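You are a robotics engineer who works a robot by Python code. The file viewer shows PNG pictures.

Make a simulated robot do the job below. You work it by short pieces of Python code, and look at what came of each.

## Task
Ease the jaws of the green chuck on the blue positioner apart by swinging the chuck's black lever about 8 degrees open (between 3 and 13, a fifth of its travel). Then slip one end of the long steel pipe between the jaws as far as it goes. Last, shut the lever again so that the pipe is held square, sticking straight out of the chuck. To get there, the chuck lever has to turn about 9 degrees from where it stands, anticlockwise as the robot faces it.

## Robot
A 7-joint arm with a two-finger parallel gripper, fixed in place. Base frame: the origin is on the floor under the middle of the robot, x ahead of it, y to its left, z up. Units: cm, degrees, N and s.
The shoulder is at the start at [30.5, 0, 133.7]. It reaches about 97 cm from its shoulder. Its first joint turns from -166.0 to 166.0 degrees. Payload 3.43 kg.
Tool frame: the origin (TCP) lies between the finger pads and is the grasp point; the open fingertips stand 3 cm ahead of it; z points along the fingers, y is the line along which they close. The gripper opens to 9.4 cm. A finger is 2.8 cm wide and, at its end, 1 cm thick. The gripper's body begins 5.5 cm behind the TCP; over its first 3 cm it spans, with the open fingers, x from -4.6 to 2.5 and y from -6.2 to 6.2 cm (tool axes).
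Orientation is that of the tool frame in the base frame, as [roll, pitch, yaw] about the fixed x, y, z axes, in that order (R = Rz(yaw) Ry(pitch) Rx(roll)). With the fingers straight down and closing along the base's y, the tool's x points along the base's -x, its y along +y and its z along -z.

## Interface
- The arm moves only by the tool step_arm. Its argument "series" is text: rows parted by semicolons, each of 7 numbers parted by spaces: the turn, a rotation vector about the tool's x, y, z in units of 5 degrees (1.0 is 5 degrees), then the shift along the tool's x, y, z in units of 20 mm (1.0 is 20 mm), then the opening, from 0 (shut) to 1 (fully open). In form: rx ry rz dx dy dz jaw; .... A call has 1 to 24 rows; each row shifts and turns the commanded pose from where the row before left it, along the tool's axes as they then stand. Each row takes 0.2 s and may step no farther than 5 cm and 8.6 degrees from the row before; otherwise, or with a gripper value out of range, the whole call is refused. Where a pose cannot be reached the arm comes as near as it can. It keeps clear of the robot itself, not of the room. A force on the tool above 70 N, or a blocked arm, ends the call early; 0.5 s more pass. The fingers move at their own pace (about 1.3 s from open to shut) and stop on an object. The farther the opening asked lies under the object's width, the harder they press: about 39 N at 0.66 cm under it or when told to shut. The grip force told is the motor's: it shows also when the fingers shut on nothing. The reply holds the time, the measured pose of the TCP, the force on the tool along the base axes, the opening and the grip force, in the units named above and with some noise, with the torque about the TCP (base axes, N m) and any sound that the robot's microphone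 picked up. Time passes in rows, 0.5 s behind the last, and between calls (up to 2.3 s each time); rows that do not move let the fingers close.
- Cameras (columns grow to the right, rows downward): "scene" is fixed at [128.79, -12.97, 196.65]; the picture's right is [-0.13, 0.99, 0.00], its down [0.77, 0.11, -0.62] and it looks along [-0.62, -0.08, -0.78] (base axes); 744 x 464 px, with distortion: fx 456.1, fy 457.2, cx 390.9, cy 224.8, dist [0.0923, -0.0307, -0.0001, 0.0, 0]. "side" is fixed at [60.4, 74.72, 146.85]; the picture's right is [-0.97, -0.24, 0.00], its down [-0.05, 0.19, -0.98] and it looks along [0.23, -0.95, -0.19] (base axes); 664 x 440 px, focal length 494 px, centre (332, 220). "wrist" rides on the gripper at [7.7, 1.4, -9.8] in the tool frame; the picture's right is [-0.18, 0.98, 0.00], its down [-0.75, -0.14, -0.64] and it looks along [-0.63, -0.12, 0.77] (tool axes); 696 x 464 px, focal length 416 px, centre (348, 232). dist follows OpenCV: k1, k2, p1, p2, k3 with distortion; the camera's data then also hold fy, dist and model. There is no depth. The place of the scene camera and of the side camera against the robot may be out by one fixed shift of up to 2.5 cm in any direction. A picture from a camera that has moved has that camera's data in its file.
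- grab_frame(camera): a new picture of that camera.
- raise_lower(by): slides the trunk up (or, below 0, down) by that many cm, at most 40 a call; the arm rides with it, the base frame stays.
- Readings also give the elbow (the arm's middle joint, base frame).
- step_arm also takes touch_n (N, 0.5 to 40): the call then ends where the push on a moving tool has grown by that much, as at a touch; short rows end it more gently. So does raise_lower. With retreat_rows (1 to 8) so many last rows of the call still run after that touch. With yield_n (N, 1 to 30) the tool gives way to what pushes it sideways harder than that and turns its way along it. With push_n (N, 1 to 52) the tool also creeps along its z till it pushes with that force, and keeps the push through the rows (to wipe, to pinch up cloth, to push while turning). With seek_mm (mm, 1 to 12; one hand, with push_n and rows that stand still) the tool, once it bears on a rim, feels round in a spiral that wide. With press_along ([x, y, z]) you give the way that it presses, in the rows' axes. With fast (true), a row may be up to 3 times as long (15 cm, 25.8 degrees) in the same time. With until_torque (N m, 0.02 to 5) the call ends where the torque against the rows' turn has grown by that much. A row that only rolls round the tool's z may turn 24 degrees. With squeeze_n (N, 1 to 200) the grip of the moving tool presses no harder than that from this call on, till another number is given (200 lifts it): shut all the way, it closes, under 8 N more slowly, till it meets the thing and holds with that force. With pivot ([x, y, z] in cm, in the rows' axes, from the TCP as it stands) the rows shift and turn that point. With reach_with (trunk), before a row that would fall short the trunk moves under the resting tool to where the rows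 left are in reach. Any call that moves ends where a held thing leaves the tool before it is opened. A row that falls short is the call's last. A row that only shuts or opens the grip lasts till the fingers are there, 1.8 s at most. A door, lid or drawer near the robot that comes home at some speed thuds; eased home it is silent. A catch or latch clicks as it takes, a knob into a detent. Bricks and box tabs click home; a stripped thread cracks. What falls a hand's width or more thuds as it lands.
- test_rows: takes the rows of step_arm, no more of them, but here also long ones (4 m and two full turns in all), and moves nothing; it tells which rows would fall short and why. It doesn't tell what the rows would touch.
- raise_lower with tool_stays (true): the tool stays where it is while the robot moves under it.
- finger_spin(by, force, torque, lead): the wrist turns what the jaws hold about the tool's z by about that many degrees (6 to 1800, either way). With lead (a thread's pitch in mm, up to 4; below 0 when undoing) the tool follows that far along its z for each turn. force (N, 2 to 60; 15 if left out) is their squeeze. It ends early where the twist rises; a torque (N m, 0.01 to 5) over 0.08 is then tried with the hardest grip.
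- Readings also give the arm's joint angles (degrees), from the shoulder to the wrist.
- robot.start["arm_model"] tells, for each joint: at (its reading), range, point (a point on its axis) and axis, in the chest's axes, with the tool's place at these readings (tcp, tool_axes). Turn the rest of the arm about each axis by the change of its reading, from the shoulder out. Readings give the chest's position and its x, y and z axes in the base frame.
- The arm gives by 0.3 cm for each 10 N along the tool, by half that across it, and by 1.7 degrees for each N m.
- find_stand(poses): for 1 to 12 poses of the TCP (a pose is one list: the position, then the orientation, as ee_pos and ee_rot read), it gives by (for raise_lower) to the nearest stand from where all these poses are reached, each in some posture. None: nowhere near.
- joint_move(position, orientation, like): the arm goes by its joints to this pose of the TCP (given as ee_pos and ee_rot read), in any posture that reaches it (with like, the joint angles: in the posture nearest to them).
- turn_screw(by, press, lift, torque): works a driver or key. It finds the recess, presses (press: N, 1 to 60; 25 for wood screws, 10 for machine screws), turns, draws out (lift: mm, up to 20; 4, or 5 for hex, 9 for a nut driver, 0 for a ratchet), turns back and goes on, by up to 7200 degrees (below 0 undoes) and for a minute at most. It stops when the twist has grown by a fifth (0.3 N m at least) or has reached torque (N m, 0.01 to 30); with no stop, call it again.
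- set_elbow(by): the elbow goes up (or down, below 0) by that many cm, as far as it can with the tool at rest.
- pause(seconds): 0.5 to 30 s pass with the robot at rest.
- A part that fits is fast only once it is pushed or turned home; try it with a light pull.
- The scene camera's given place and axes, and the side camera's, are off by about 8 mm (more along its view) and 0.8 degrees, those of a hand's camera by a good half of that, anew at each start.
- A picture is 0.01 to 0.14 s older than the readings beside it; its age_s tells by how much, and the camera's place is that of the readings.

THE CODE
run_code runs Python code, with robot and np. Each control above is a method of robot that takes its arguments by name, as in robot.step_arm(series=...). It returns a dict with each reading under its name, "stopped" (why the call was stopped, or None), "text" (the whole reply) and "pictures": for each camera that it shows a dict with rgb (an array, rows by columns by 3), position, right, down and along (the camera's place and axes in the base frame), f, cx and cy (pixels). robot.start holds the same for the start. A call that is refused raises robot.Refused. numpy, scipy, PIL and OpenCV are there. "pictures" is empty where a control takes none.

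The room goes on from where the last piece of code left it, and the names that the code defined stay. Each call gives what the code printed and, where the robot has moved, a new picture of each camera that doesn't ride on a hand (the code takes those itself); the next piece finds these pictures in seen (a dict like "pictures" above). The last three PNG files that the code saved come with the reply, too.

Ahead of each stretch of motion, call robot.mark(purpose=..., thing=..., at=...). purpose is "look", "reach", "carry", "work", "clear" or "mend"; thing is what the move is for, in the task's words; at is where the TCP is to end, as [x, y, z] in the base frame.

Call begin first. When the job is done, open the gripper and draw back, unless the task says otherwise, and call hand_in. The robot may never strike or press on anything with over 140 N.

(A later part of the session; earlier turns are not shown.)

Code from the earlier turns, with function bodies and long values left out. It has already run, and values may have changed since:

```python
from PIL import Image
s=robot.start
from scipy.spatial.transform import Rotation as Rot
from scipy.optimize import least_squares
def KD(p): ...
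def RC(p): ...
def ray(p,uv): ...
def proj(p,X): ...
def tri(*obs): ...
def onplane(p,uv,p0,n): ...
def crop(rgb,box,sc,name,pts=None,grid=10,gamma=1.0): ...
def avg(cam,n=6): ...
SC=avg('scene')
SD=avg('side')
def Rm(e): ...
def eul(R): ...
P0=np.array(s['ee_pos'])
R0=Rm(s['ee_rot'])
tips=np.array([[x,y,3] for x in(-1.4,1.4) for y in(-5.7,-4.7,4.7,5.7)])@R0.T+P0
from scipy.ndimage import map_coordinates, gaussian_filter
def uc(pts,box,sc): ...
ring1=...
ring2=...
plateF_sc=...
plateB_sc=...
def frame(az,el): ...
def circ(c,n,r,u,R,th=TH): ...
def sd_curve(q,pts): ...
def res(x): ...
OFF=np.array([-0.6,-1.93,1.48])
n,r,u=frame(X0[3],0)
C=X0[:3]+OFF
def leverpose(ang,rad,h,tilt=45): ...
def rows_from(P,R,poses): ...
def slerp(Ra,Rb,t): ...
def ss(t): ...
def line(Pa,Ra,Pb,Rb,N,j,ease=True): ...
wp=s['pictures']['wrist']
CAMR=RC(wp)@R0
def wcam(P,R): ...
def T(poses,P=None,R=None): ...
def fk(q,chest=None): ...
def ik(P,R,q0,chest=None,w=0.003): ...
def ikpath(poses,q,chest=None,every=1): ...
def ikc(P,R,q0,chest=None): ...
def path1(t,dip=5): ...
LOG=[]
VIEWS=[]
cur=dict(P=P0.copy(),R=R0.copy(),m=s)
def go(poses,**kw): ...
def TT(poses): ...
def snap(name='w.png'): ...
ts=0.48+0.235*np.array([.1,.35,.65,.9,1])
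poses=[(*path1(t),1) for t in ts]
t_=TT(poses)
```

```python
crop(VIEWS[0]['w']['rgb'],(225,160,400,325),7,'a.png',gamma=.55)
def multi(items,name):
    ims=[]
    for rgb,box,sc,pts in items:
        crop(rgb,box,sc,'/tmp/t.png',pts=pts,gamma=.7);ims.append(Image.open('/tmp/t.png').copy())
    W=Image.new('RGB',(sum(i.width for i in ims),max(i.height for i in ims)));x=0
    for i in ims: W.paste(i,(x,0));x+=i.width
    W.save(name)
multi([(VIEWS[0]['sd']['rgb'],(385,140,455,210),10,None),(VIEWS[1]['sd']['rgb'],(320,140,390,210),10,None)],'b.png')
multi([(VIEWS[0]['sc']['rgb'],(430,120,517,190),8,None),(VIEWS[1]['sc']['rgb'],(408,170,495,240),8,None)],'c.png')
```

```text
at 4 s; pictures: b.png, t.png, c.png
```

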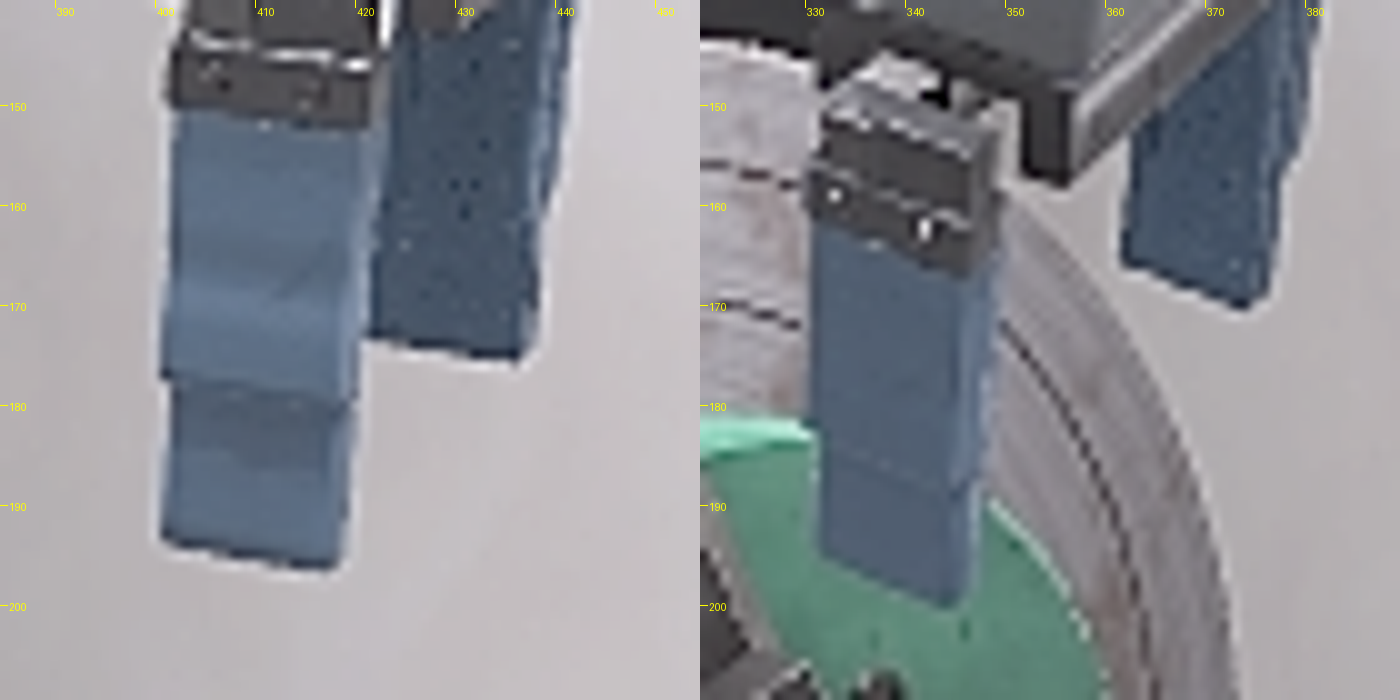

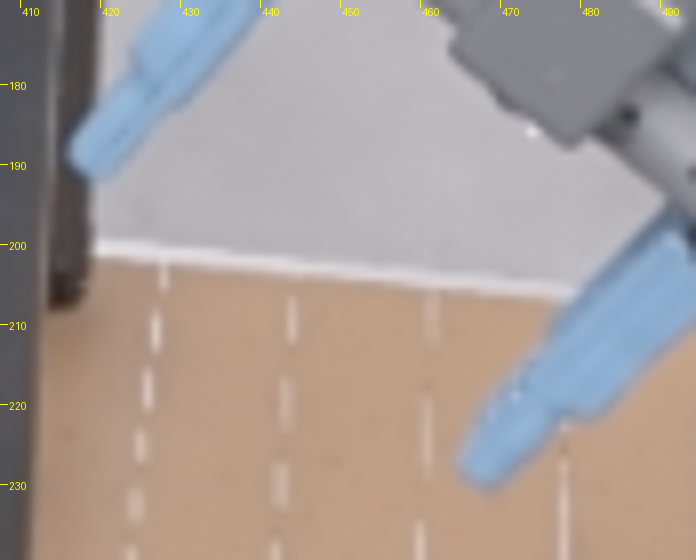

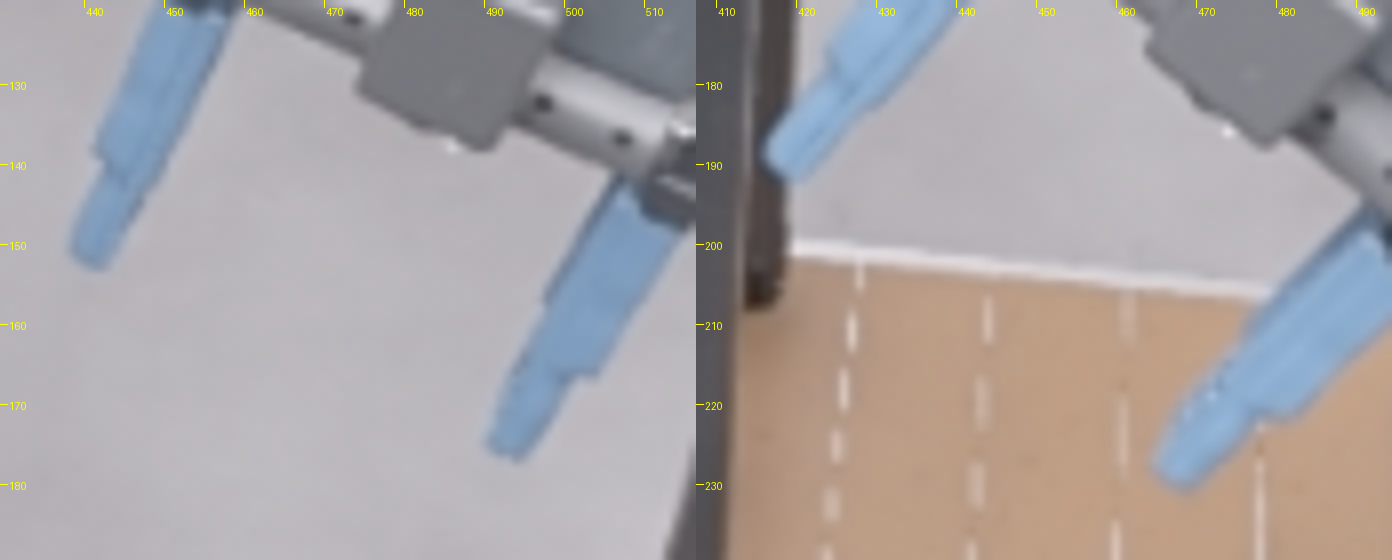

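```python
import io
def cropim(rgb,box,sc,pts=None,gamma=.7,grid=10):
    b=io.BytesIO();b.name='x.png';crop(rgb,box,sc,b,pts=pts,gamma=gamma,grid=grid);b.seek(0);return Image.open(b).copy()
def multi(items,name,gamma=.7):
    ims=[cropim(*it,gamma=gamma) for it in items]
    W=Image.new('RGB',(sum(i.width for i in ims),max(i.height for i in ims)));x=0
    for i in ims: W.paste(i,(x,0));x+=i.width
    W.save(name)
crop(VIEWS[0]['w']['rgb'],(225,160,400,325),7,'a.png',gamma=.55)
crop(VIEWS[0]['w']['rgb'],(355,0,625,160),5,'b.png',gamma=.8)
tp=proj(wcam(P0,R0),tips)
multi([(VIEWS[1]['w']['rgb'],(170,140,260,240),7,tp),(VIEWS[0]['w']['rgb'],(470,95,560,195),7,tp)],'c.png')
for v in VIEWS: print(v['R'].T@(v['w']['position']-v['P']),(RC(v['w'])@v['R']).ravel())
```

```text
[ 7.681  1.508 -9.623] [-0.183  0.983  0.001 -0.753 -0.14  -0.642 -0.632 -0.118  0.766]
[ 7.734  1.474 -9.755] [-0.185  0.983  0.001 -0.754 -0.142 -0.642 -0.63  -0.119  0.767]
at 4 s; pictures: a.png, b.png, c.png
```

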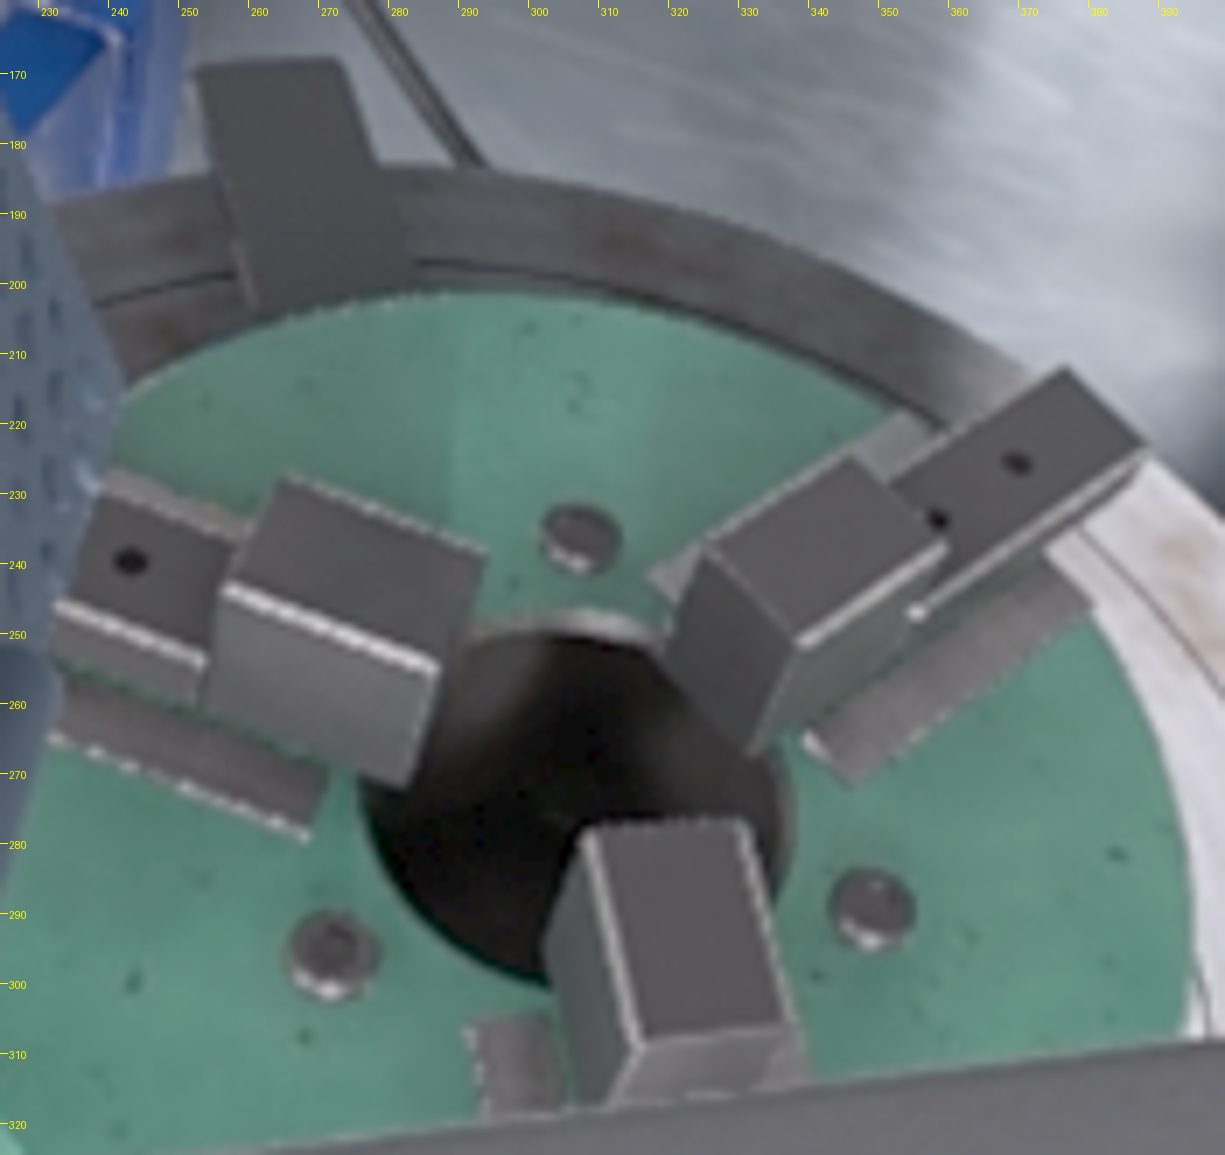

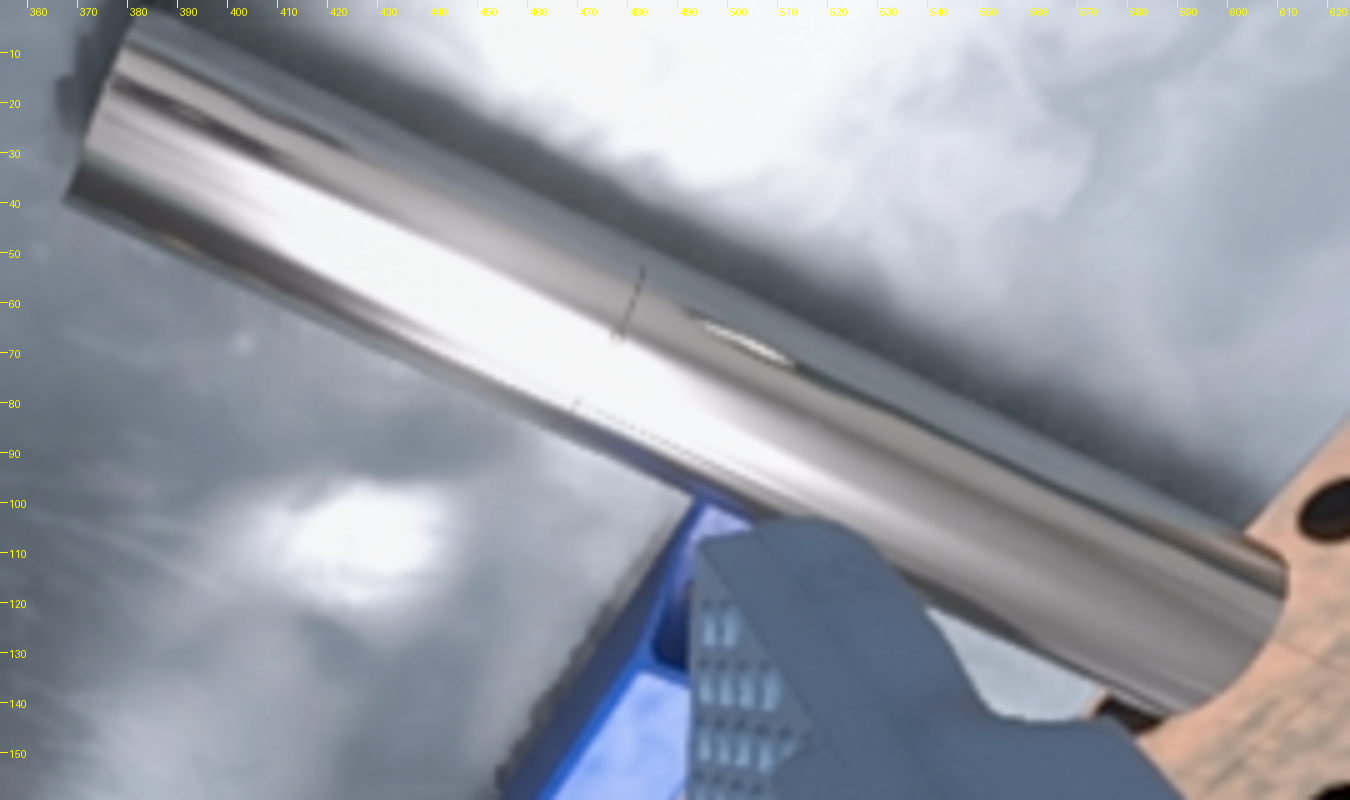

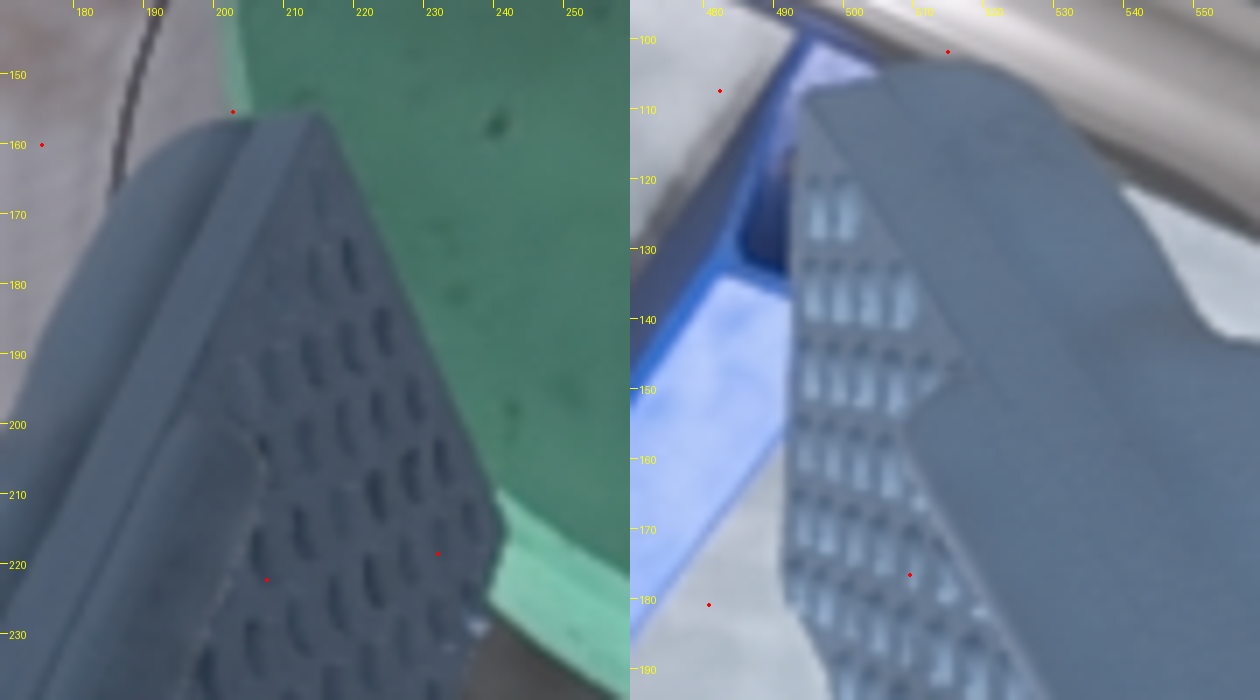

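```python
print([robot.grab_frame(camera='wrist')['pictures']['wrist']['position'] for i in range(4)])
# observations: (cam, jaw, feature, uv)
OBS=[]
def add(cam,box,sc,L):
    for j,f,p in L: OBS.append((cam,j,f,uc([p],box,sc)[0]))
add(1,(180,40),8,[(0,'h2',(337,274)),(0,'h1',(518,354)),(0,'o-',(187,120)),(0,'o+',(72,263)),(0,'b-',(715,205)),(0,'b+',(597,370)),(0,'i-',(1002,330)),(0,'i+',(902,497)),(0,'f+',(906,705)),(0,'s',(770,915))])
add(1,(305,40),8,[(2,'h2',(880,282)),(2,'h1',(737,357)),(2,'o+',(980,141)),(2,'o-',(1100,268)),(2,'b+',(581,211)),(2,'b-',(720,364)),(2,'i+',(333,333)),(2,'i-',(468,495)),(2,'f-',(420,697)),(2,'s',(213,362)),(1,'s',(584,910)),(1,'i-',(87,733)),(1,'i+',(340,728)),(1,'b-',(119,1037)),(1,'b+',(372,1028))])
add(1,(270,160),7,[(1,'h1',(458,299)),(1,'h2',(478,479)),(1,'o-',(388,706)),(1,'o+',(615,692))])
add(0,(225,160),7,[(0,'h1',(131,562)),(0,'b-',(288,470)),(0,'b+',(222,594)),(0,'i-',(490,548)),(0,'i+',(440,671)),(0,'f+',(408,789)),(2,'h2',(1017,463)),(2,'h1',(936,520)),(2,'o+',(1066,365)),(2,'o-',(1148,449)),(2,'b+',(851,452)),(2,'b-',(949,546)),(2,'i+',(705,543)),(2,'i-',(802,646)),(2,'f-',(752,756)),(1,'i-',(580,828)),(1,'i+',(746,817)),(1,'b-',(636,1044)),(1,'b+',(797,1025)),(0,'s',(337,944)),(1,'s',(877,899)),(2,'s',(585,530))])
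add('sd',(260,145),7,[(1,'h2',(385,335)),(1,'h1',(411,392)),(2,'h1',(395,806)),(2,'h2',(365,868)),(0,'h2',(738,574)),(0,'s',(547,454)),(1,'s',(350,594)),(0,'o+',(797,535)),(0,'o-',(794,598)),(0,'i+',(604,561)),(0,'i-',(602,628)),(1,'i+',(487,558)),(1,'i-',(535,524)),(1,'o-',(381,251)),(1,'o+',(329,287)),(2,'i-',(478,661)),(2,'i+',(526,693)),(2,'b-',(430,751)),(2,'b+',(482,782)),(2,'o-',(301,923)),(2,'o+',(355,951))])
add('sc',(320,220),9,[(1,'o-',(557,287)),(1,'o+',(625,382)),(1,'e-',(503,326)),(1,'e+',(570,420))])
TIPS=[('sd',None,(0,5.2,3),(599,140)),('sd',None,(0,-5.2,3),(578.5,138.3)),('sc',None,(-1.4,-5.2,3),(483.6,58.3)),('sc',None,(-1.4,5.2,3),(538,60.6)),
 ('sd',0,(0,5.2,3),uc([(250,557)],(385,140),10)[0]),('sd',0,(0,-5.2,3),uc([(445,350)],(385,140),10)[0]),('sd',1,(0,5.2,3),uc([(190,582)],(320,140),10)[0]),('sd',1,(0,-5.2,3),uc([(495,287)],(320,140),10)[0]),
 ('sc',0,(-1.4,-5.2,3),uc([(88,265)],(430,120),8)[0]),('sc',0,(-1.4,5.2,3),uc([(506,456)],(430,120),8)[0]),('sc',1,(-1.4,-5.2,3),uc([(85,171)],(408,170),8)[0]),('sc',1,(-1.4,5.2,3),uc([(476,481)],(408,170),8)[0])]
WT=[((1.4,-4.7,3),(215.3,154.8)),((-1.4,-4.7,3),(242,215)),((1.4,4.7,3),(493.3,107.5)),((-1.4,4.7,3),(491.3,180))]
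TIES=[[('sd',(517.5,380)),('sc',(376.5,217))],[('sd',(257,388.5)),('sc',(447,396))],[('sd',(270,385)),('sc',(436.5,385)),(0,(482,133.5))],[('sd',(250,173.5)),('sc',(249,365))],
      [('sd',(396.5,340.5)),(0,(258,45))],[('sd',(406,338)),(0,(236.5,38))],[('sd',(406,362)),(0,(270.5,9))],[('sd',(415.5,359)),(0,(248,1.5))]]
CURV=[('sc',plateF_sc,'0','Rp',1.5),('sc',plateB_sc,'tp','Rp',1.5),('sd',ring1,'0','R1',1),('sd',ring2,'0','R2',1)]
PAR=dict(cx=C[0],cy=C[1],cz=C[2],az=139.,el=0.,phi=0.,ri=2.5,rb=5.3,ro=12.,w=1.,ht=9.5,hs=7.,hf=5.6,r1=7.,r2=9.,rs=4.7,hsc=6.,Rp=17.6,R1=15.,R2=12.2,tp=-1.3,Rg=9.7,hg=5.5,dj=0.)
for c in('w','sd','sc'):
    for k in range(6): PAR[c+str(k)]=0.
for k in range(3): PAR['sh%d'%k]=OFF[k]
def feat(p,j,f,dj=0):
    n,r,u=frame(np.radians(p['az']),np.radians(p['el']));c=np.array([p['cx'],p['cy'],p['cz']])
    a=np.radians(p['phi']+120*j+(60 if f=='s' else 0));rho=np.cos(a)*r+np.sin(a)*u;t=-np.sin(a)*r+np.cos(a)*u
    sg={'+':1,'-':-1}.get(f[-1],0)
    R,h={'h1':('r1','hs'),'h2':('r2','hs'),'o':('ro','hs'),'e':('ro','hf'),'b':('rb','ht'),'i':('ri','ht'),'f':('ri','hf'),'s':('rs','hsc')}[f.strip('+-')]
    return c+(p[R]+(0 if f=='s' else dj))*rho+sg*p['w']*t+p[h]*n
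def orth(M): U,_,V=np.linalg.svd(M);return U@V
CAMt=np.array([7.68,1.47,-9.72]);CAMR=orth(np.mean([RC(v['w'])@v['R'] for v in VIEWS]+[CAMR],0))
def toolpose(w):
    R=orth(RC(w)).T@CAMR;return w['position']-R@CAMt,R
def setc(b,pos,M): q=dict(b);q.update(position=pos,right=M[0],down=M[1],along=M[2]);return q
def wcam2(p,P,R,b=wp):
    d=np.array([p['w%d'%k] for k in range(6)])
    return setc(b,P+R@(CAMt+d[:3]),CAMR@Rot.from_rotvec(d[3:],degrees=True).as_matrix().T@R.T)
def cam(p,c):
    if c in('sd','sc'):
        b=SD if c=='sd' else SC;d=np.array([p[c+str(k)] for k in range(6)])
        return setc(b,b['position']+d[:3]+[p['sh0'],p['sh1'],p['sh2']],orth(RC(b))@Rot.from_rotvec(d[3:],degrees=True).as_matrix().T)
    return wcam2(p,*toolpose(VIEWS[c]['w']),VIEWS[c]['w'])
OPENV=set()
def BAres(x):
    p=dict(zip(PAR,x));p['0']=0;cs={c:cam(p,c) for c in ['sd','sc']+list(range(len(VIEWS)))};out=[]
    for c,j,f,uv in OBS: out.append((proj(cs[c],feat(p,j,f,p['dj'] if c in OPENV else 0))[0]-uv)/(.3 if f[0]=='h' else .6))
    for c,v,t,uv in TIPS:
        P,R=toolpose(wp if v is None else VIEWS[v]['w']);out.append((proj(cs[c],P+R@np.array(t))[0]-uv)/.7)
    w=wcam2(p,np.zeros(3),np.eye(3))
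    for t,uv in WT: out.append((proj(w,t)[0]-uv)/2.5)
    for tie in TIES:
        X,_=tri(*[(cs[c],uv) for c,uv in tie])
        for c,uv in tie: out.append((proj(cs[c],X)[0]-uv)/1.)
    n,r,u=frame(np.radians(p['az']),np.radians(p['el']));c0=np.array([p['cx'],p['cy'],p['cz']])
    for c,pts,h,R,sg in CURV: out.append(sd_curve(proj(cs[c],circ(c0+p[h]*n,n,r,u,p[R])),pts)/sg)
    for c,a,b in(('w',.3,.35),('sd',.6,.55),('sc',.6,.55)): out.append([p[c+str(k)]/(a if k<3 else b) for k in range(6)])
    out.append([p['sh%d'%k]/1.5 for k in range(3)]+[p['dj']/10])
    return np.concatenate(out)
def BA():
    o=least_squares(BAres,list(PAR.values()),loss='soft_l1',f_scale=1.5);PAR.update(zip(PAR,o.x))
    sg=np.sqrt(np.diag(np.linalg.pinv(o.jac.T@o.jac)))
    print(' '.join('%s=%.2f(%.2f)'%(k,v,e) for (k,v),e in zip(PAR.items(),sg)),'rms',o.fun.std());return o
o=BA();print(o.fun.round(1))
```

```text
[array([ 68.09,  -3.49, 146.44]), array([ 68.09,  -3.49, 146.44]), array([ 68.09,  -3.49, 146.44]), array([ 68.09,  -3.49, 146.44])]
cx=89.10(0.11) cy=-30.18(0.12) cz=127.01(0.09) az=138.65(0.15) el=-0.22(0.20) phi=-3.19(0.20) ri=2.39(0.02) rb=5.47(0.02) ro=11.38(0.04) w=1.09(0.01) ht=8.89(0.09) hs=7.03(0.09) hf=5.81(0.10) r1=7.12(0.02) r2=9.11(0.03) rs=4.57(0.03) hsc=5.88(0.10) Rp=17.66(0.18) R1=14.95(0.06) R2=12.18(0.07) tp=-1.31(0.11) Rg=1.45(0.00) hg=0.70(0.00) dj=-0.00(10.00) w0=0.04(0.05) w1=-0.29(0.07) w2=-0.08(0.08) w3=0.05(0.22) w4=-0.43(0.14) w5=0.28(0.09) sd0=-0.06(0.45) sd1=-0.14(0.47) sd2=0.47(0.51) sd3=-0.02(0.23) sd4=-0.23(0.13) sd5=-0.38(0.19) sc0=0.05(0.45) sc1=-0.08(0.48) sc2=-0.26(0.50) sc3=-0.49(0.30) sc4=0.23(0.21) sc5=-0.35(0.16) sh0=-0.07(0.45) sh1=-1.83(0.48) sh2=1.20(0.54) rms 1.4017818604316084
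[  0.2   0.9  -0.1   0.7   1.   -1.2  -0.2  -0.8  -0.8   0.    0.1  -1.5
   1.    0.8  -0.3  -0.2  -0.8   0.2   1.1   1.6   0.7   0.3   0.4  -0.1
  -0.7  -1.4   1.1   0.3   0.4   0.1  -0.1  -0.2  -0.7   0.3  -0.4  -0.4
   0.1   0.2 -17.3  -0.6  -0.   -1.5   0.9   0.4  -1.3   0.6   0.   -0.4
  -0.2  -0.1   0.5   0.5  -0.1   0.2   0.   -0.4  -0.6  -0.4   0.6  -0.
  -0.4   0.4   0.7  -1.6   0.6   1.   -0.3  -0.2  -0.6  -0.5   0.7   1.
  -0.1   0.2  -0.8  -0.9   1.7   0.   -0.8  -0.9  -0.4   0.3  -1.1  -0.4
  -0.   -0.   -0.4   0.6   1.4   0.6  -1.1  -0.   -0.7  -0.5  -0.6  -0.4
   0.5   1.9   0.   -0.4 -13.5  -0.1   0.1   0.    0.3   0.5   0.1   0.4
  -0.   -0.5   0.4  -0.2   0.1  -0.    0.7   0.9  -0.1   0.1  -0.3   1.1
   0.3   0.5  -0.    1.5  -1.3   0.    0.2  -1.6   0.4  -0.8  -0.7  -0.1
  -0.2   0.    0.5  -0.2  -0.    1.   -0.1   0.7   0.6  -0.1   0.3  -0.2
  -0.1  -0.1   0.6   0.6   0.2  -0.4   1.2   0.6  -0.2   0.6   0.3  -0.1
   0.2  -0.8  -0.8  -0.3  -0.1  -0.3   0.4  -0.7  -0.6  -1.3  -1.1  -1.3
   0.1   0.1  -0.3  -0.5  -0.1   0.9  -0.9   0.3   0.5  -0.4   1.    0.3
  -0.1  -1.   -0.3  -1.    0.1  -0.    0.    0.   -0.2   0.1  -0.1  -0.2
   0.2  -1.   -0.3   0.7   0.9  -1.5  -0.4   0.2  -0.2  -0.9   0.2   0.1
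   0.1   0.3  -0.2  -0.1  -0.2  -0.5  -0.   -0.   -0.   -0.1  -0.3  -0.1
  -0.2  -0.5   0.4   0.9   0.6   0.3   0.4   0.2  -0.7  -1.3  -1.3   0.
   1.3  -0.   -0.1  -0.3  -0.2   0.7   0.4   0.3   0.2  -0.7  -1.1  -0.6
   0.1  -0.9  -0.8   0.3   0.5   0.2  -0.1  -0.1   0.   -0.1  -0.1  -0.4
   0.8   0.8  -0.6  -0.3   0.4   0.6   0.3  -0.5  -1.5  -1.    0.1   1.
   0.3   0.   -0.3  -0.1   0.1  -0.2  -0.2  -0.3  -0.3   0.1   0.    0.1
   0.8   0.2  -0.3   0.1  -1.   -0.3   0.1  -1.2   0.8  -0.1  -0.2   0.8
  -0.   -0.4  -0.7   0.1  -0.1  -0.4  -0.9   0.4  -0.6  -0.   -1.2   0.8
  -0. ]
at 4 s; pictures: none, as the robot has not moved
```

```python
OBS=[o_ for o_ in OBS if o_[2]!='s']
for k in('rs','hsc','Rg','hg'): PAR.pop(k)
def ringpts(c,h,R,step=6):
    p=PAR;n,r,u=frame(np.radians(p['az']),np.radians(p['el']));c0=np.array([p['cx'],p['cy'],p['cz']]);cm=cam(p,c)
    g=cm['rgb'].astype(float).mean(2);q=proj(cm,circ(c0+h*n,n,r,u,R));out=[]
    for i in range(2,718,step*2):
        t=q[i+1]-q[i-1];t/=np.linalg.norm(t);nn=np.array([-t[1],t[0]]);sv=np.arange(-5,5.01,.1)
        pr=np.mean([map_coordinates(g,(q[i]+k*t+np.outer(sv,nn)).T[::-1],order=3,mode='nearest') for k in(-2,-1,0,1,2)],0)
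        k=20+np.argmin(pr[20:-20])
        if 20<k<80 and pr[k]<.85*min(pr[k-20],pr[k+20]) and abs(pr[k-20]-pr[k+20])<.12*pr[k+20]: out.append(q[i]+sv[k]*nn)
    return np.array(out)
CURV=CURV[:2]
for c in('sd',0,1):
    for R in('R1','R2'):
        pts=ringpts(c,0,PAR[R]);print(c,R,len(pts))
        if len(pts): CURV.append((c,pts,'0',R,.5))
o=BA()
def upd():
    global C,n,r,u,SDc,SCc
    n,r,u=frame(np.radians(PAR['az']),np.radians(PAR['el']));C=np.array([PAR['cx'],PAR['cy'],PAR['cz']]);SDc=cam(PAR,'sd');SCc=cam(PAR,'sc')
upd()
def cf(X): d=np.array(X)-C;return np.array([d@n,d@r,d@u])
W1=cam(PAR,1)
LE=[(W1,uc([(464,757),(548,1070)],(270,160),7),-1),(W1,uc([(660,680),(760,1048)],(270,160),7),1),(SDc,uc([(97,148),(229,352)],(260,145),7),1),(SDc,uc([(160,110),(283,298)],(260,145),7),-1)]
def lres(x):
    a=np.radians(x[0]);t=-np.sin(a)*r+np.cos(a)*u
    return [(onplane(c,uv,C+x[1]*n,n)-C)@t-sg*x[2] for c,pts,sg in LE for uv in pts]
ol=least_squares(lres,[125,2,1.2]);print(ol.x,ol.fun)
X,e=tri((SDc,(275.5,159.5)),(SCc,(381.5,277.5)));d=cf(X);print(d,np.hypot(*d[1:]),np.degrees(np.arctan2(d[2],d[1])),e)
for a,b in [((278.3,9.5),(252.3,169)),((305,8),(273,167.8))]:
    X,e=tri((W1,a),(cam(PAR,0),b));d=cf(X);print('low bar',d,np.hypot(*d[1:]),np.degrees(np.arctan2(d[2],d[1])),e)
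def leverbox(ang,h0,h1,w,R):
    a=np.radians(ang);rho=np.cos(a)*r+np.sin(a)*u;t=-np.sin(a)*r+np.cos(a)*u
    return np.array([C+h*n+s_*w*t+x*rho for h in(h0,h1) for s_ in(-1,1) for x in np.linspace(10,R,8)])
LB=leverbox(ol.x[0],ol.x[1],ol.x[1]-.6,ol.x[2],18)
multi([(SDc['rgb'],(260,145,320,205),10,proj(SDc,LB)),(SCc['rgb'],(345,245,405,305),10,proj(SCc,LB))],'a.png')
crop(W1['rgb'],(100,0,520,330),3,'b.png',pts=np.vstack([c[1] for c in CURV if c[0]==1]+[proj(W1,LB)]),grid=20)
```

```text
sd R1 30
sd R2 26
0 R1 11
0 R2 1
1 R1 25
1 R2 20
cx=89.12(0.09) cy=-30.22(0.10) cz=126.97(0.08) az=138.53(0.11) el=0.03(0.14) phi=-3.22(0.19) ri=2.39(0.02) rb=5.47(0.02) ro=11.39(0.04) w=1.09(0.01) ht=8.99(0.04) hs=7.12(0.03) hf=5.89(0.06) r1=7.13(0.02) r2=9.11(0.03) Rp=17.76(0.17) R1=14.94(0.04) R2=12.04(0.03) tp=-1.26(0.10) dj=0.00(10.00) w0=0.06(0.05) w1=-0.34(0.07) w2=-0.17(0.07) w3=-0.09(0.20) w4=-0.33(0.12) w5=0.26(0.08) sd0=0.06(0.44) sd1=-0.03(0.47) sd2=0.48(0.51) sd3=-0.02(0.21) sd4=-0.21(0.12) sd5=-0.57(0.16) sc0=-0.05(0.44) sc1=-0.20(0.48) sc2=-0.27(0.50) sc3=-0.42(0.29) sc4=0.26(0.20) sc5=-0.40(0.16) sh0=0.10(0.44) sh1=-1.84(0.47) sh2=1.19(0.53) rms 0.6808613978817646
[124.536   2.326   1.179] [-0.056  0.024  0.009  0.007 -0.034  0.007  0.049 -0.027]
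[  2.258 -10.052  14.749] 17.84927469905959 124.27631308860708 [0.08, 0.08]
low bar [  1.865  10.914 -14.852] 18.430922739501998 -53.68926742957785 [0.02, 0.02]
low bar [  1.859   8.569 -16.364] 18.47198704593238 -62.361409780787895 [0.02, 0.02]
at 4 s; pictures: a.png, b.png
```

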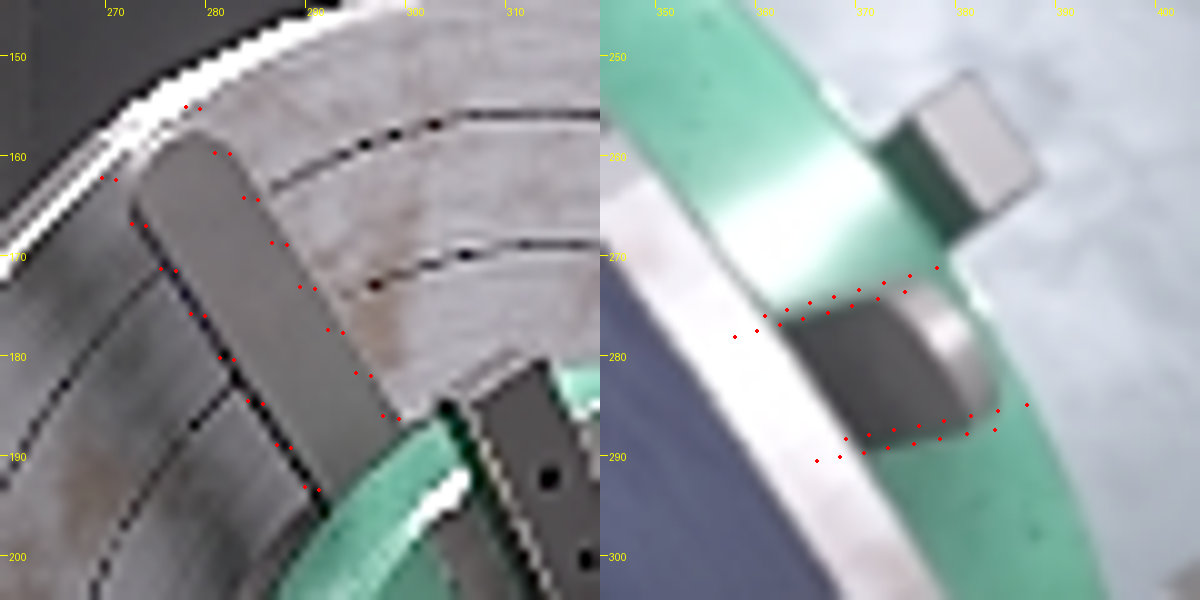

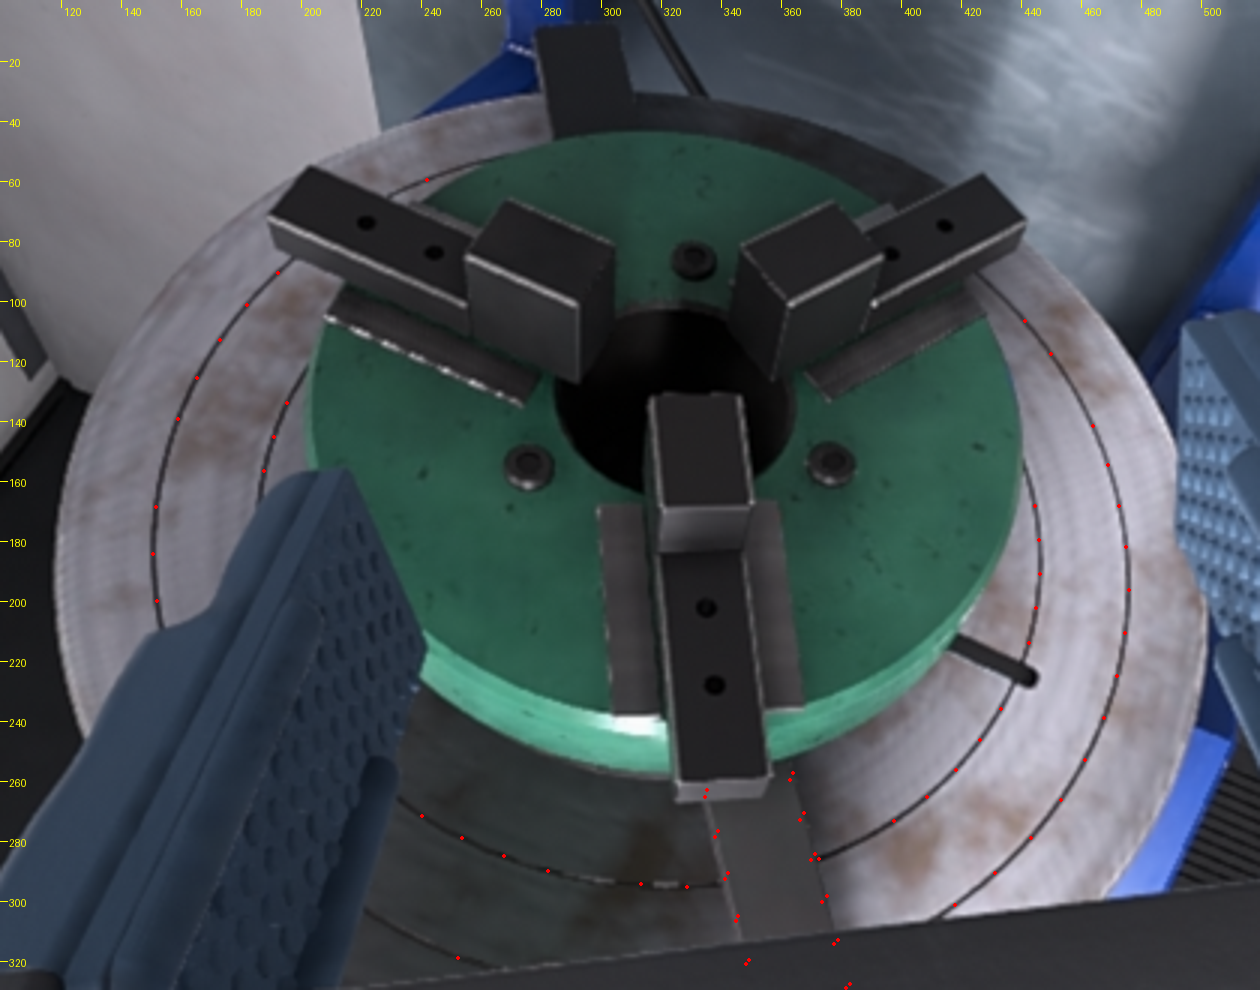

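```python
from scipy.interpolate import CubicSpline
from scipy.spatial.transform import RotationSpline
def bez(pts,t):
    pts=[np.array(p,float) for p in pts]
    while len(pts)>1: pts=[a+(b-a)*t for a,b in zip(pts,pts[1:])]
    return pts[0]
def chk(poses):
    P,R=cur['P'],cur['R'];o=[]
    for p,Rn,j in poses: o.append((round(float(np.linalg.norm(p-P)),1),round(float(np.degrees(Rot.from_matrix(R.T@Rn).magnitude())),1)));P,R=p,Rn
    print(o);t=TT(poses);print(t);return t.startswith('every')
A0=124.5
Pg,Rg=leverpose(A0,16.9,3.75)
Pa,Ra=cur['P'],cur['R']
N=15
poses=[]
for i in range(N):
    t=ss((i+1)/N)
    poses.append((bez([Pa,Pg-Rg[:,2]*11,Pg-Rg[:,2]*6,Pg],t),slerp(Ra,Rg,np.sin(min(t/.75,1)*np.pi/2)),0.58))
print([cf(p+3*R[:,2]).round(1).tolist() for p,R,j in poses])
robot.mark(purpose='reach',thing="the chuck's black lever",at=Pg.round(1).tolist())
if chk(poses): go(poses);v=snap()
```

```text
[[20.3, -5.1, 11.9], [19.2, -5.9, 12.5], [17.5, -7.0, 13.4], [15.5, -8.2, 14.3], [13.4, -9.2, 15.1], [11.3, -9.9, 15.6], [9.4, -10.4, 15.8], [7.7, -10.5, 15.7], [6.2, -10.3, 15.3], [4.9, -10.0, 14.6], [3.8, -9.5, 13.9], [2.9, -9.1, 13.2], [2.2, -8.7, 12.7], [1.8, -8.5, 12.3], [1.6, -8.4, 12.2]]
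[(0.6, 0.6), (1.5, 1.8), (2.1, 2.8), (2.4, 3.5), (2.4, 3.8), (2.2, 3.8), (1.9, 3.3), (1.7, 2.5), (1.5, 1.6), (1.5, 0.5), (1.4, 0.0), (1.2, 0.0), (1.0, 0.0), (0.6, 0.0), (0.2, 0.0)]
would fall short: row 3, 4, 5, 6 (row 3: the arm would meet the robot's body; short by 0.5 cm and 1.0 degrees; another posture of the arm reaches the last pose; with reach_with the robot looks for a place from which the rows are in reach)
at 4 s; pictures: scene, side
```

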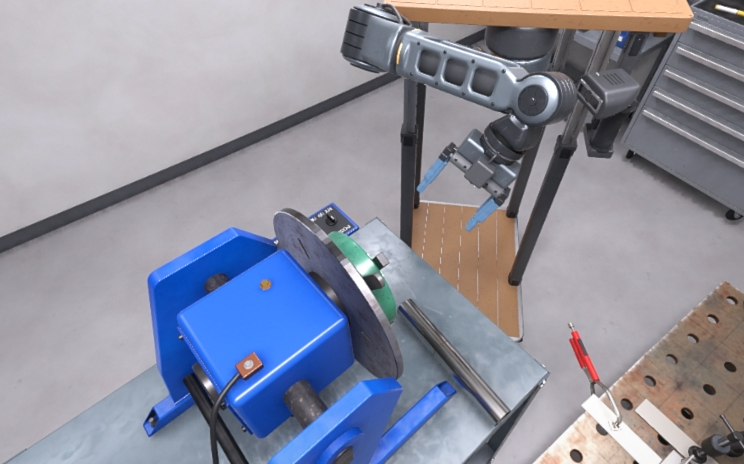

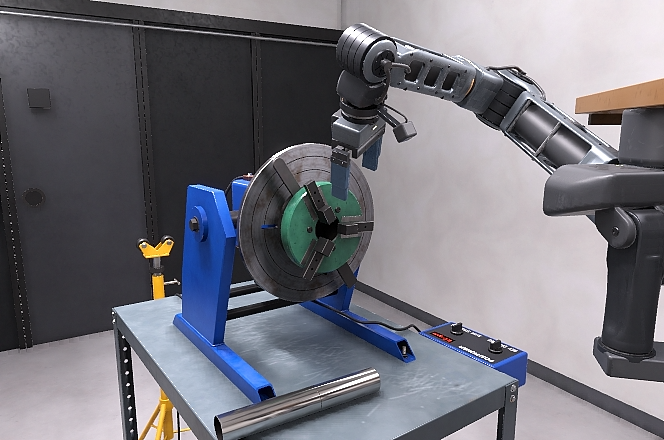

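```python
N=14;poses=[]
for i in range(N):
    t=ss((i+1)/N)
    poses.append((bez([Pa,Pg-Rg[:,2]*5+n*2,Pg],t),slerp(Ra,Rg,np.sin(min(t/.85,1)*np.pi/2)),0.58))
print([cf(p+3*R[:,2]).round(1).tolist() for p,R,j in poses])
if chk(poses): go(poses);v=snap()
```

```text
[[20.4, -4.9, 11.7], [19.3, -5.4, 12.0], [17.6, -6.0, 12.3], [15.6, -6.7, 12.7], [13.5, -7.4, 13.1], [11.2, -8.0, 13.4], [9.1, -8.5, 13.5], [7.2, -8.7, 13.5], [5.5, -8.9, 13.4], [4.1, -8.9, 13.1], [3.0, -8.7, 12.8], [2.3, -8.6, 12.5], [1.8, -8.4, 12.3], [1.6, -8.4, 12.2]]
[(0.4, 0.7), (1.1, 1.8), (1.7, 2.8), (2.0, 3.4), (2.2, 3.8), (2.2, 3.7), (2.1, 3.2), (1.9, 2.5), (1.7, 1.6), (1.4, 0.7), (1.1, 0.1), (0.8, 0.0), (0.5, 0.0), (0.2, 0.0)]
every row is in reach
time: 7.5
ee_pos: [92.53, -20.57, 141.13]
ee_rot: [-135.9, 35.9, 168.0]
wrist_force: [-0.1, -0.6, -0.1]
wrist_torque: [-0.01, 0.02, 0.01]
grip_width: 5.5
grip_force: 0.0
joint angles: [49.2, 115.8, -90.0, 89.0, -117.0, 106.9, -121.7]
elbow: [56.89, -24.83, 151.13]
joints allow a turn about the tool's z of: [300.0, -20.0]
trunk travel left (down, up): [-45.2, 3.8]
chest position: [30.73, -0.04, 133.7]
chest axes: [[1.0, 0.0, -0.0016], [0.0, 1.0, 0.0003], [0.0016, -0.0003, 1.0]]
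err [-0.121 -0.001  0.235] [-0.003 -0.285 -0.008]
view 2
at 8 s; pictures: scene, side, w.png
```

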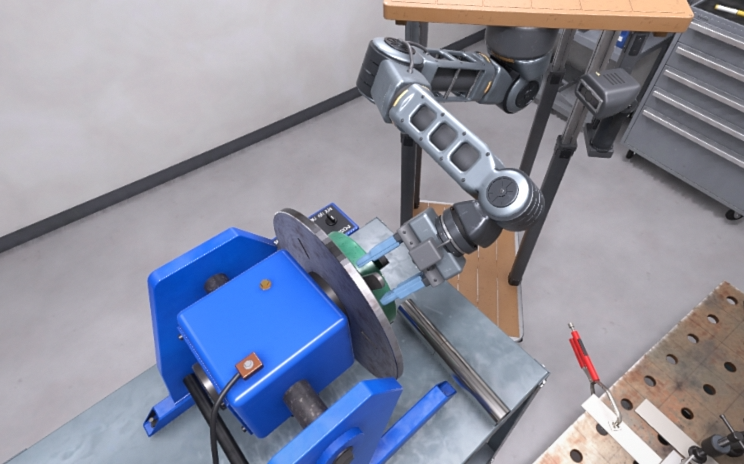

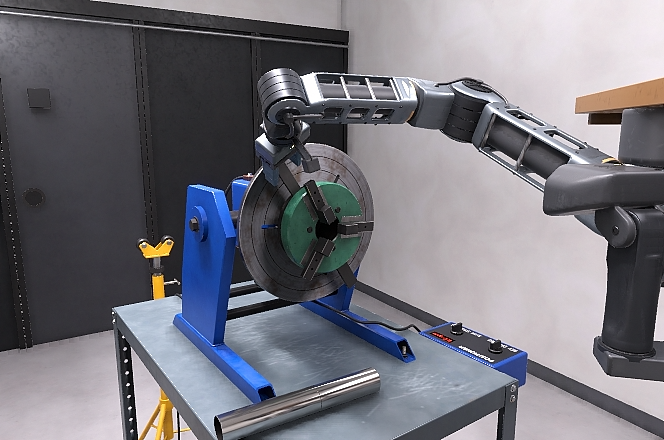

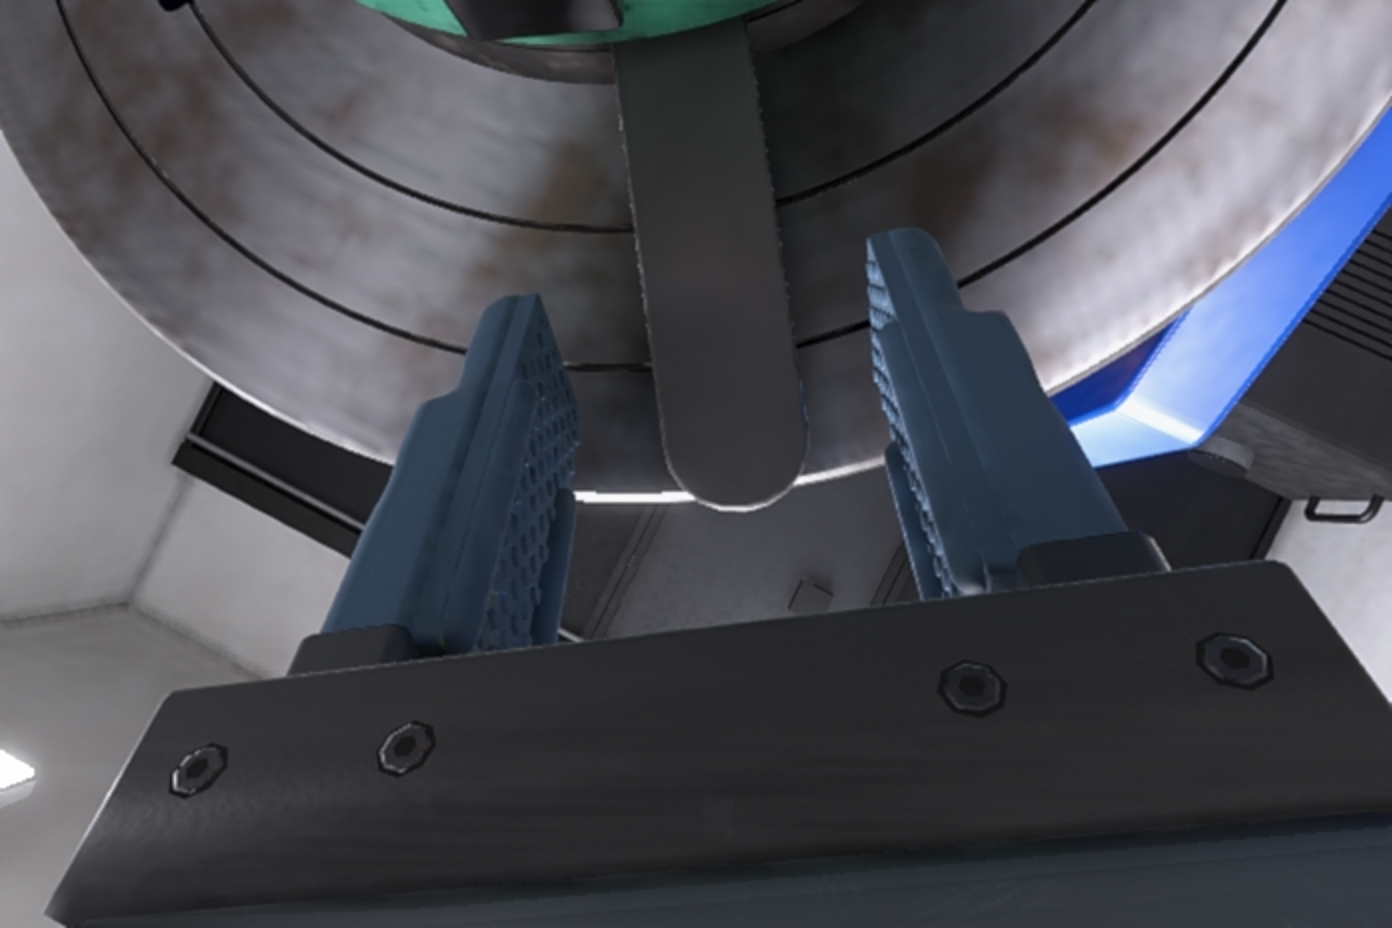

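```python
W2=cam(PAR,2)
for uv in [(310,50),(329,200),(380,50),(401.5,200),(370,255)]:
    d=cf(onplane(W2,uv,C+2.33*n,n));a=np.radians(A0);print(uv,d[1]*np.cos(a)+d[2]*np.sin(a),-d[1]*np.sin(a)+d[2]*np.cos(a))
Pc,Rc=toolpose(VIEWS[2]['w']);print(Pc-Pg,cf(Pc))
cur['P']=(cur['P']+Pc)/2
def about(P,R,deg):
    Q=Rot.from_rotvec(n*deg,degrees=True).as_matrix();return C+Q@(P-C),Q@R
robot.mark(purpose='work',thing="the chuck's black lever",at=about(cur['P'],cur['R'],9)[0].round(1).tolist())
Pa,Ra=cur['P'].copy(),cur['R'].copy()
m=go([(Pa,Ra,0)])
cur.update(P=Pa,R=Ra)
poses=[(*about(Pa,Ra,9.3*ss((i+1)/9)),0) for i in range(9)]
if 1.9<m['grip_width']<2.7 and chk(poses): go(poses,touch_n=30);v=snap()
```

```text
(310, 50) 10.636416335591358 -0.8845007086851204
(329, 200) 16.058434358332388 -0.9487473968183187
(380, 50) 11.158417050451193 1.5452379677258499
(401.5, 200) 16.455375790534596 1.4891449008226232
(370, 255) 18.12683054220396 0.17450605342017944
[0.052 0.167 0.013] [ 3.822 -9.732 13.94 ]
time: 8.7
ee_pos: [92.77, -20.51, 141.02]
ee_rot: [-135.9, 35.7, 168.1]
wrist_force: [1.2, 1.6, -0.3]
mean force: [0.79, 0.5, 0.03]
wrist_torque: [0.02, 0.02, 0.02]
grip_width: 2.49
grip_force: 39.5
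joint angles: [49.1, 115.7, -90.1, 88.9, -116.9, 106.9, -121.9]
elbow: [56.89, -24.83, 151.13]
joints allow a turn about the tool's z of: [300.0, -20.0]
trunk travel left (down, up): [-45.2, 3.8]
chest position: [30.75, -0.03, 133.69]
chest axes: [[1.0, 0.0, -0.0018], [0.0, 1.0, 0.0002], [0.0018, -0.0002, 1.0]]
err [ 0.154 -0.024  0.001] [0.041 0.196 0.1  ]
[(0.1, 0.3), (0.3, 0.9), (0.4, 1.2), (0.4, 1.5), (0.5, 1.5), (0.4, 1.5), (0.4, 1.2), (0.3, 0.9), (0.1, 0.3)]
every row is in reach
time: 10.8
ee_pos: [93.94, -18.98, 139.28]
ee_rot: [-126.7, 31.1, 173.0]
wrist_force: [-5.0, 2.6, 1.6]
wrist_torque: [0.17, -0.06, -0.03]
grip_width: 2.49
grip_force: 39.0
joint angles: [43.1, 115.8, -96.7, 85.5, -119.0, 109.7, -125.5]
elbow: [59.77, -21.69, 151.06]
joints allow a turn about the tool's z of: [300.0, -30.0]
trunk travel left (down, up): [-45.2, 3.8]
chest position: [30.71, -0.02, 133.7]
chest axes: [[1.0, -0.0001, -0.0015], [0.0001, 1.0, 0.0001], [0.0015, -0.0001, 1.0]]
err [-0.096 -0.102 -0.001] [ 0.187 -0.176 -0.094]
view 3
at 11 s; pictures: scene, side, w.png
```

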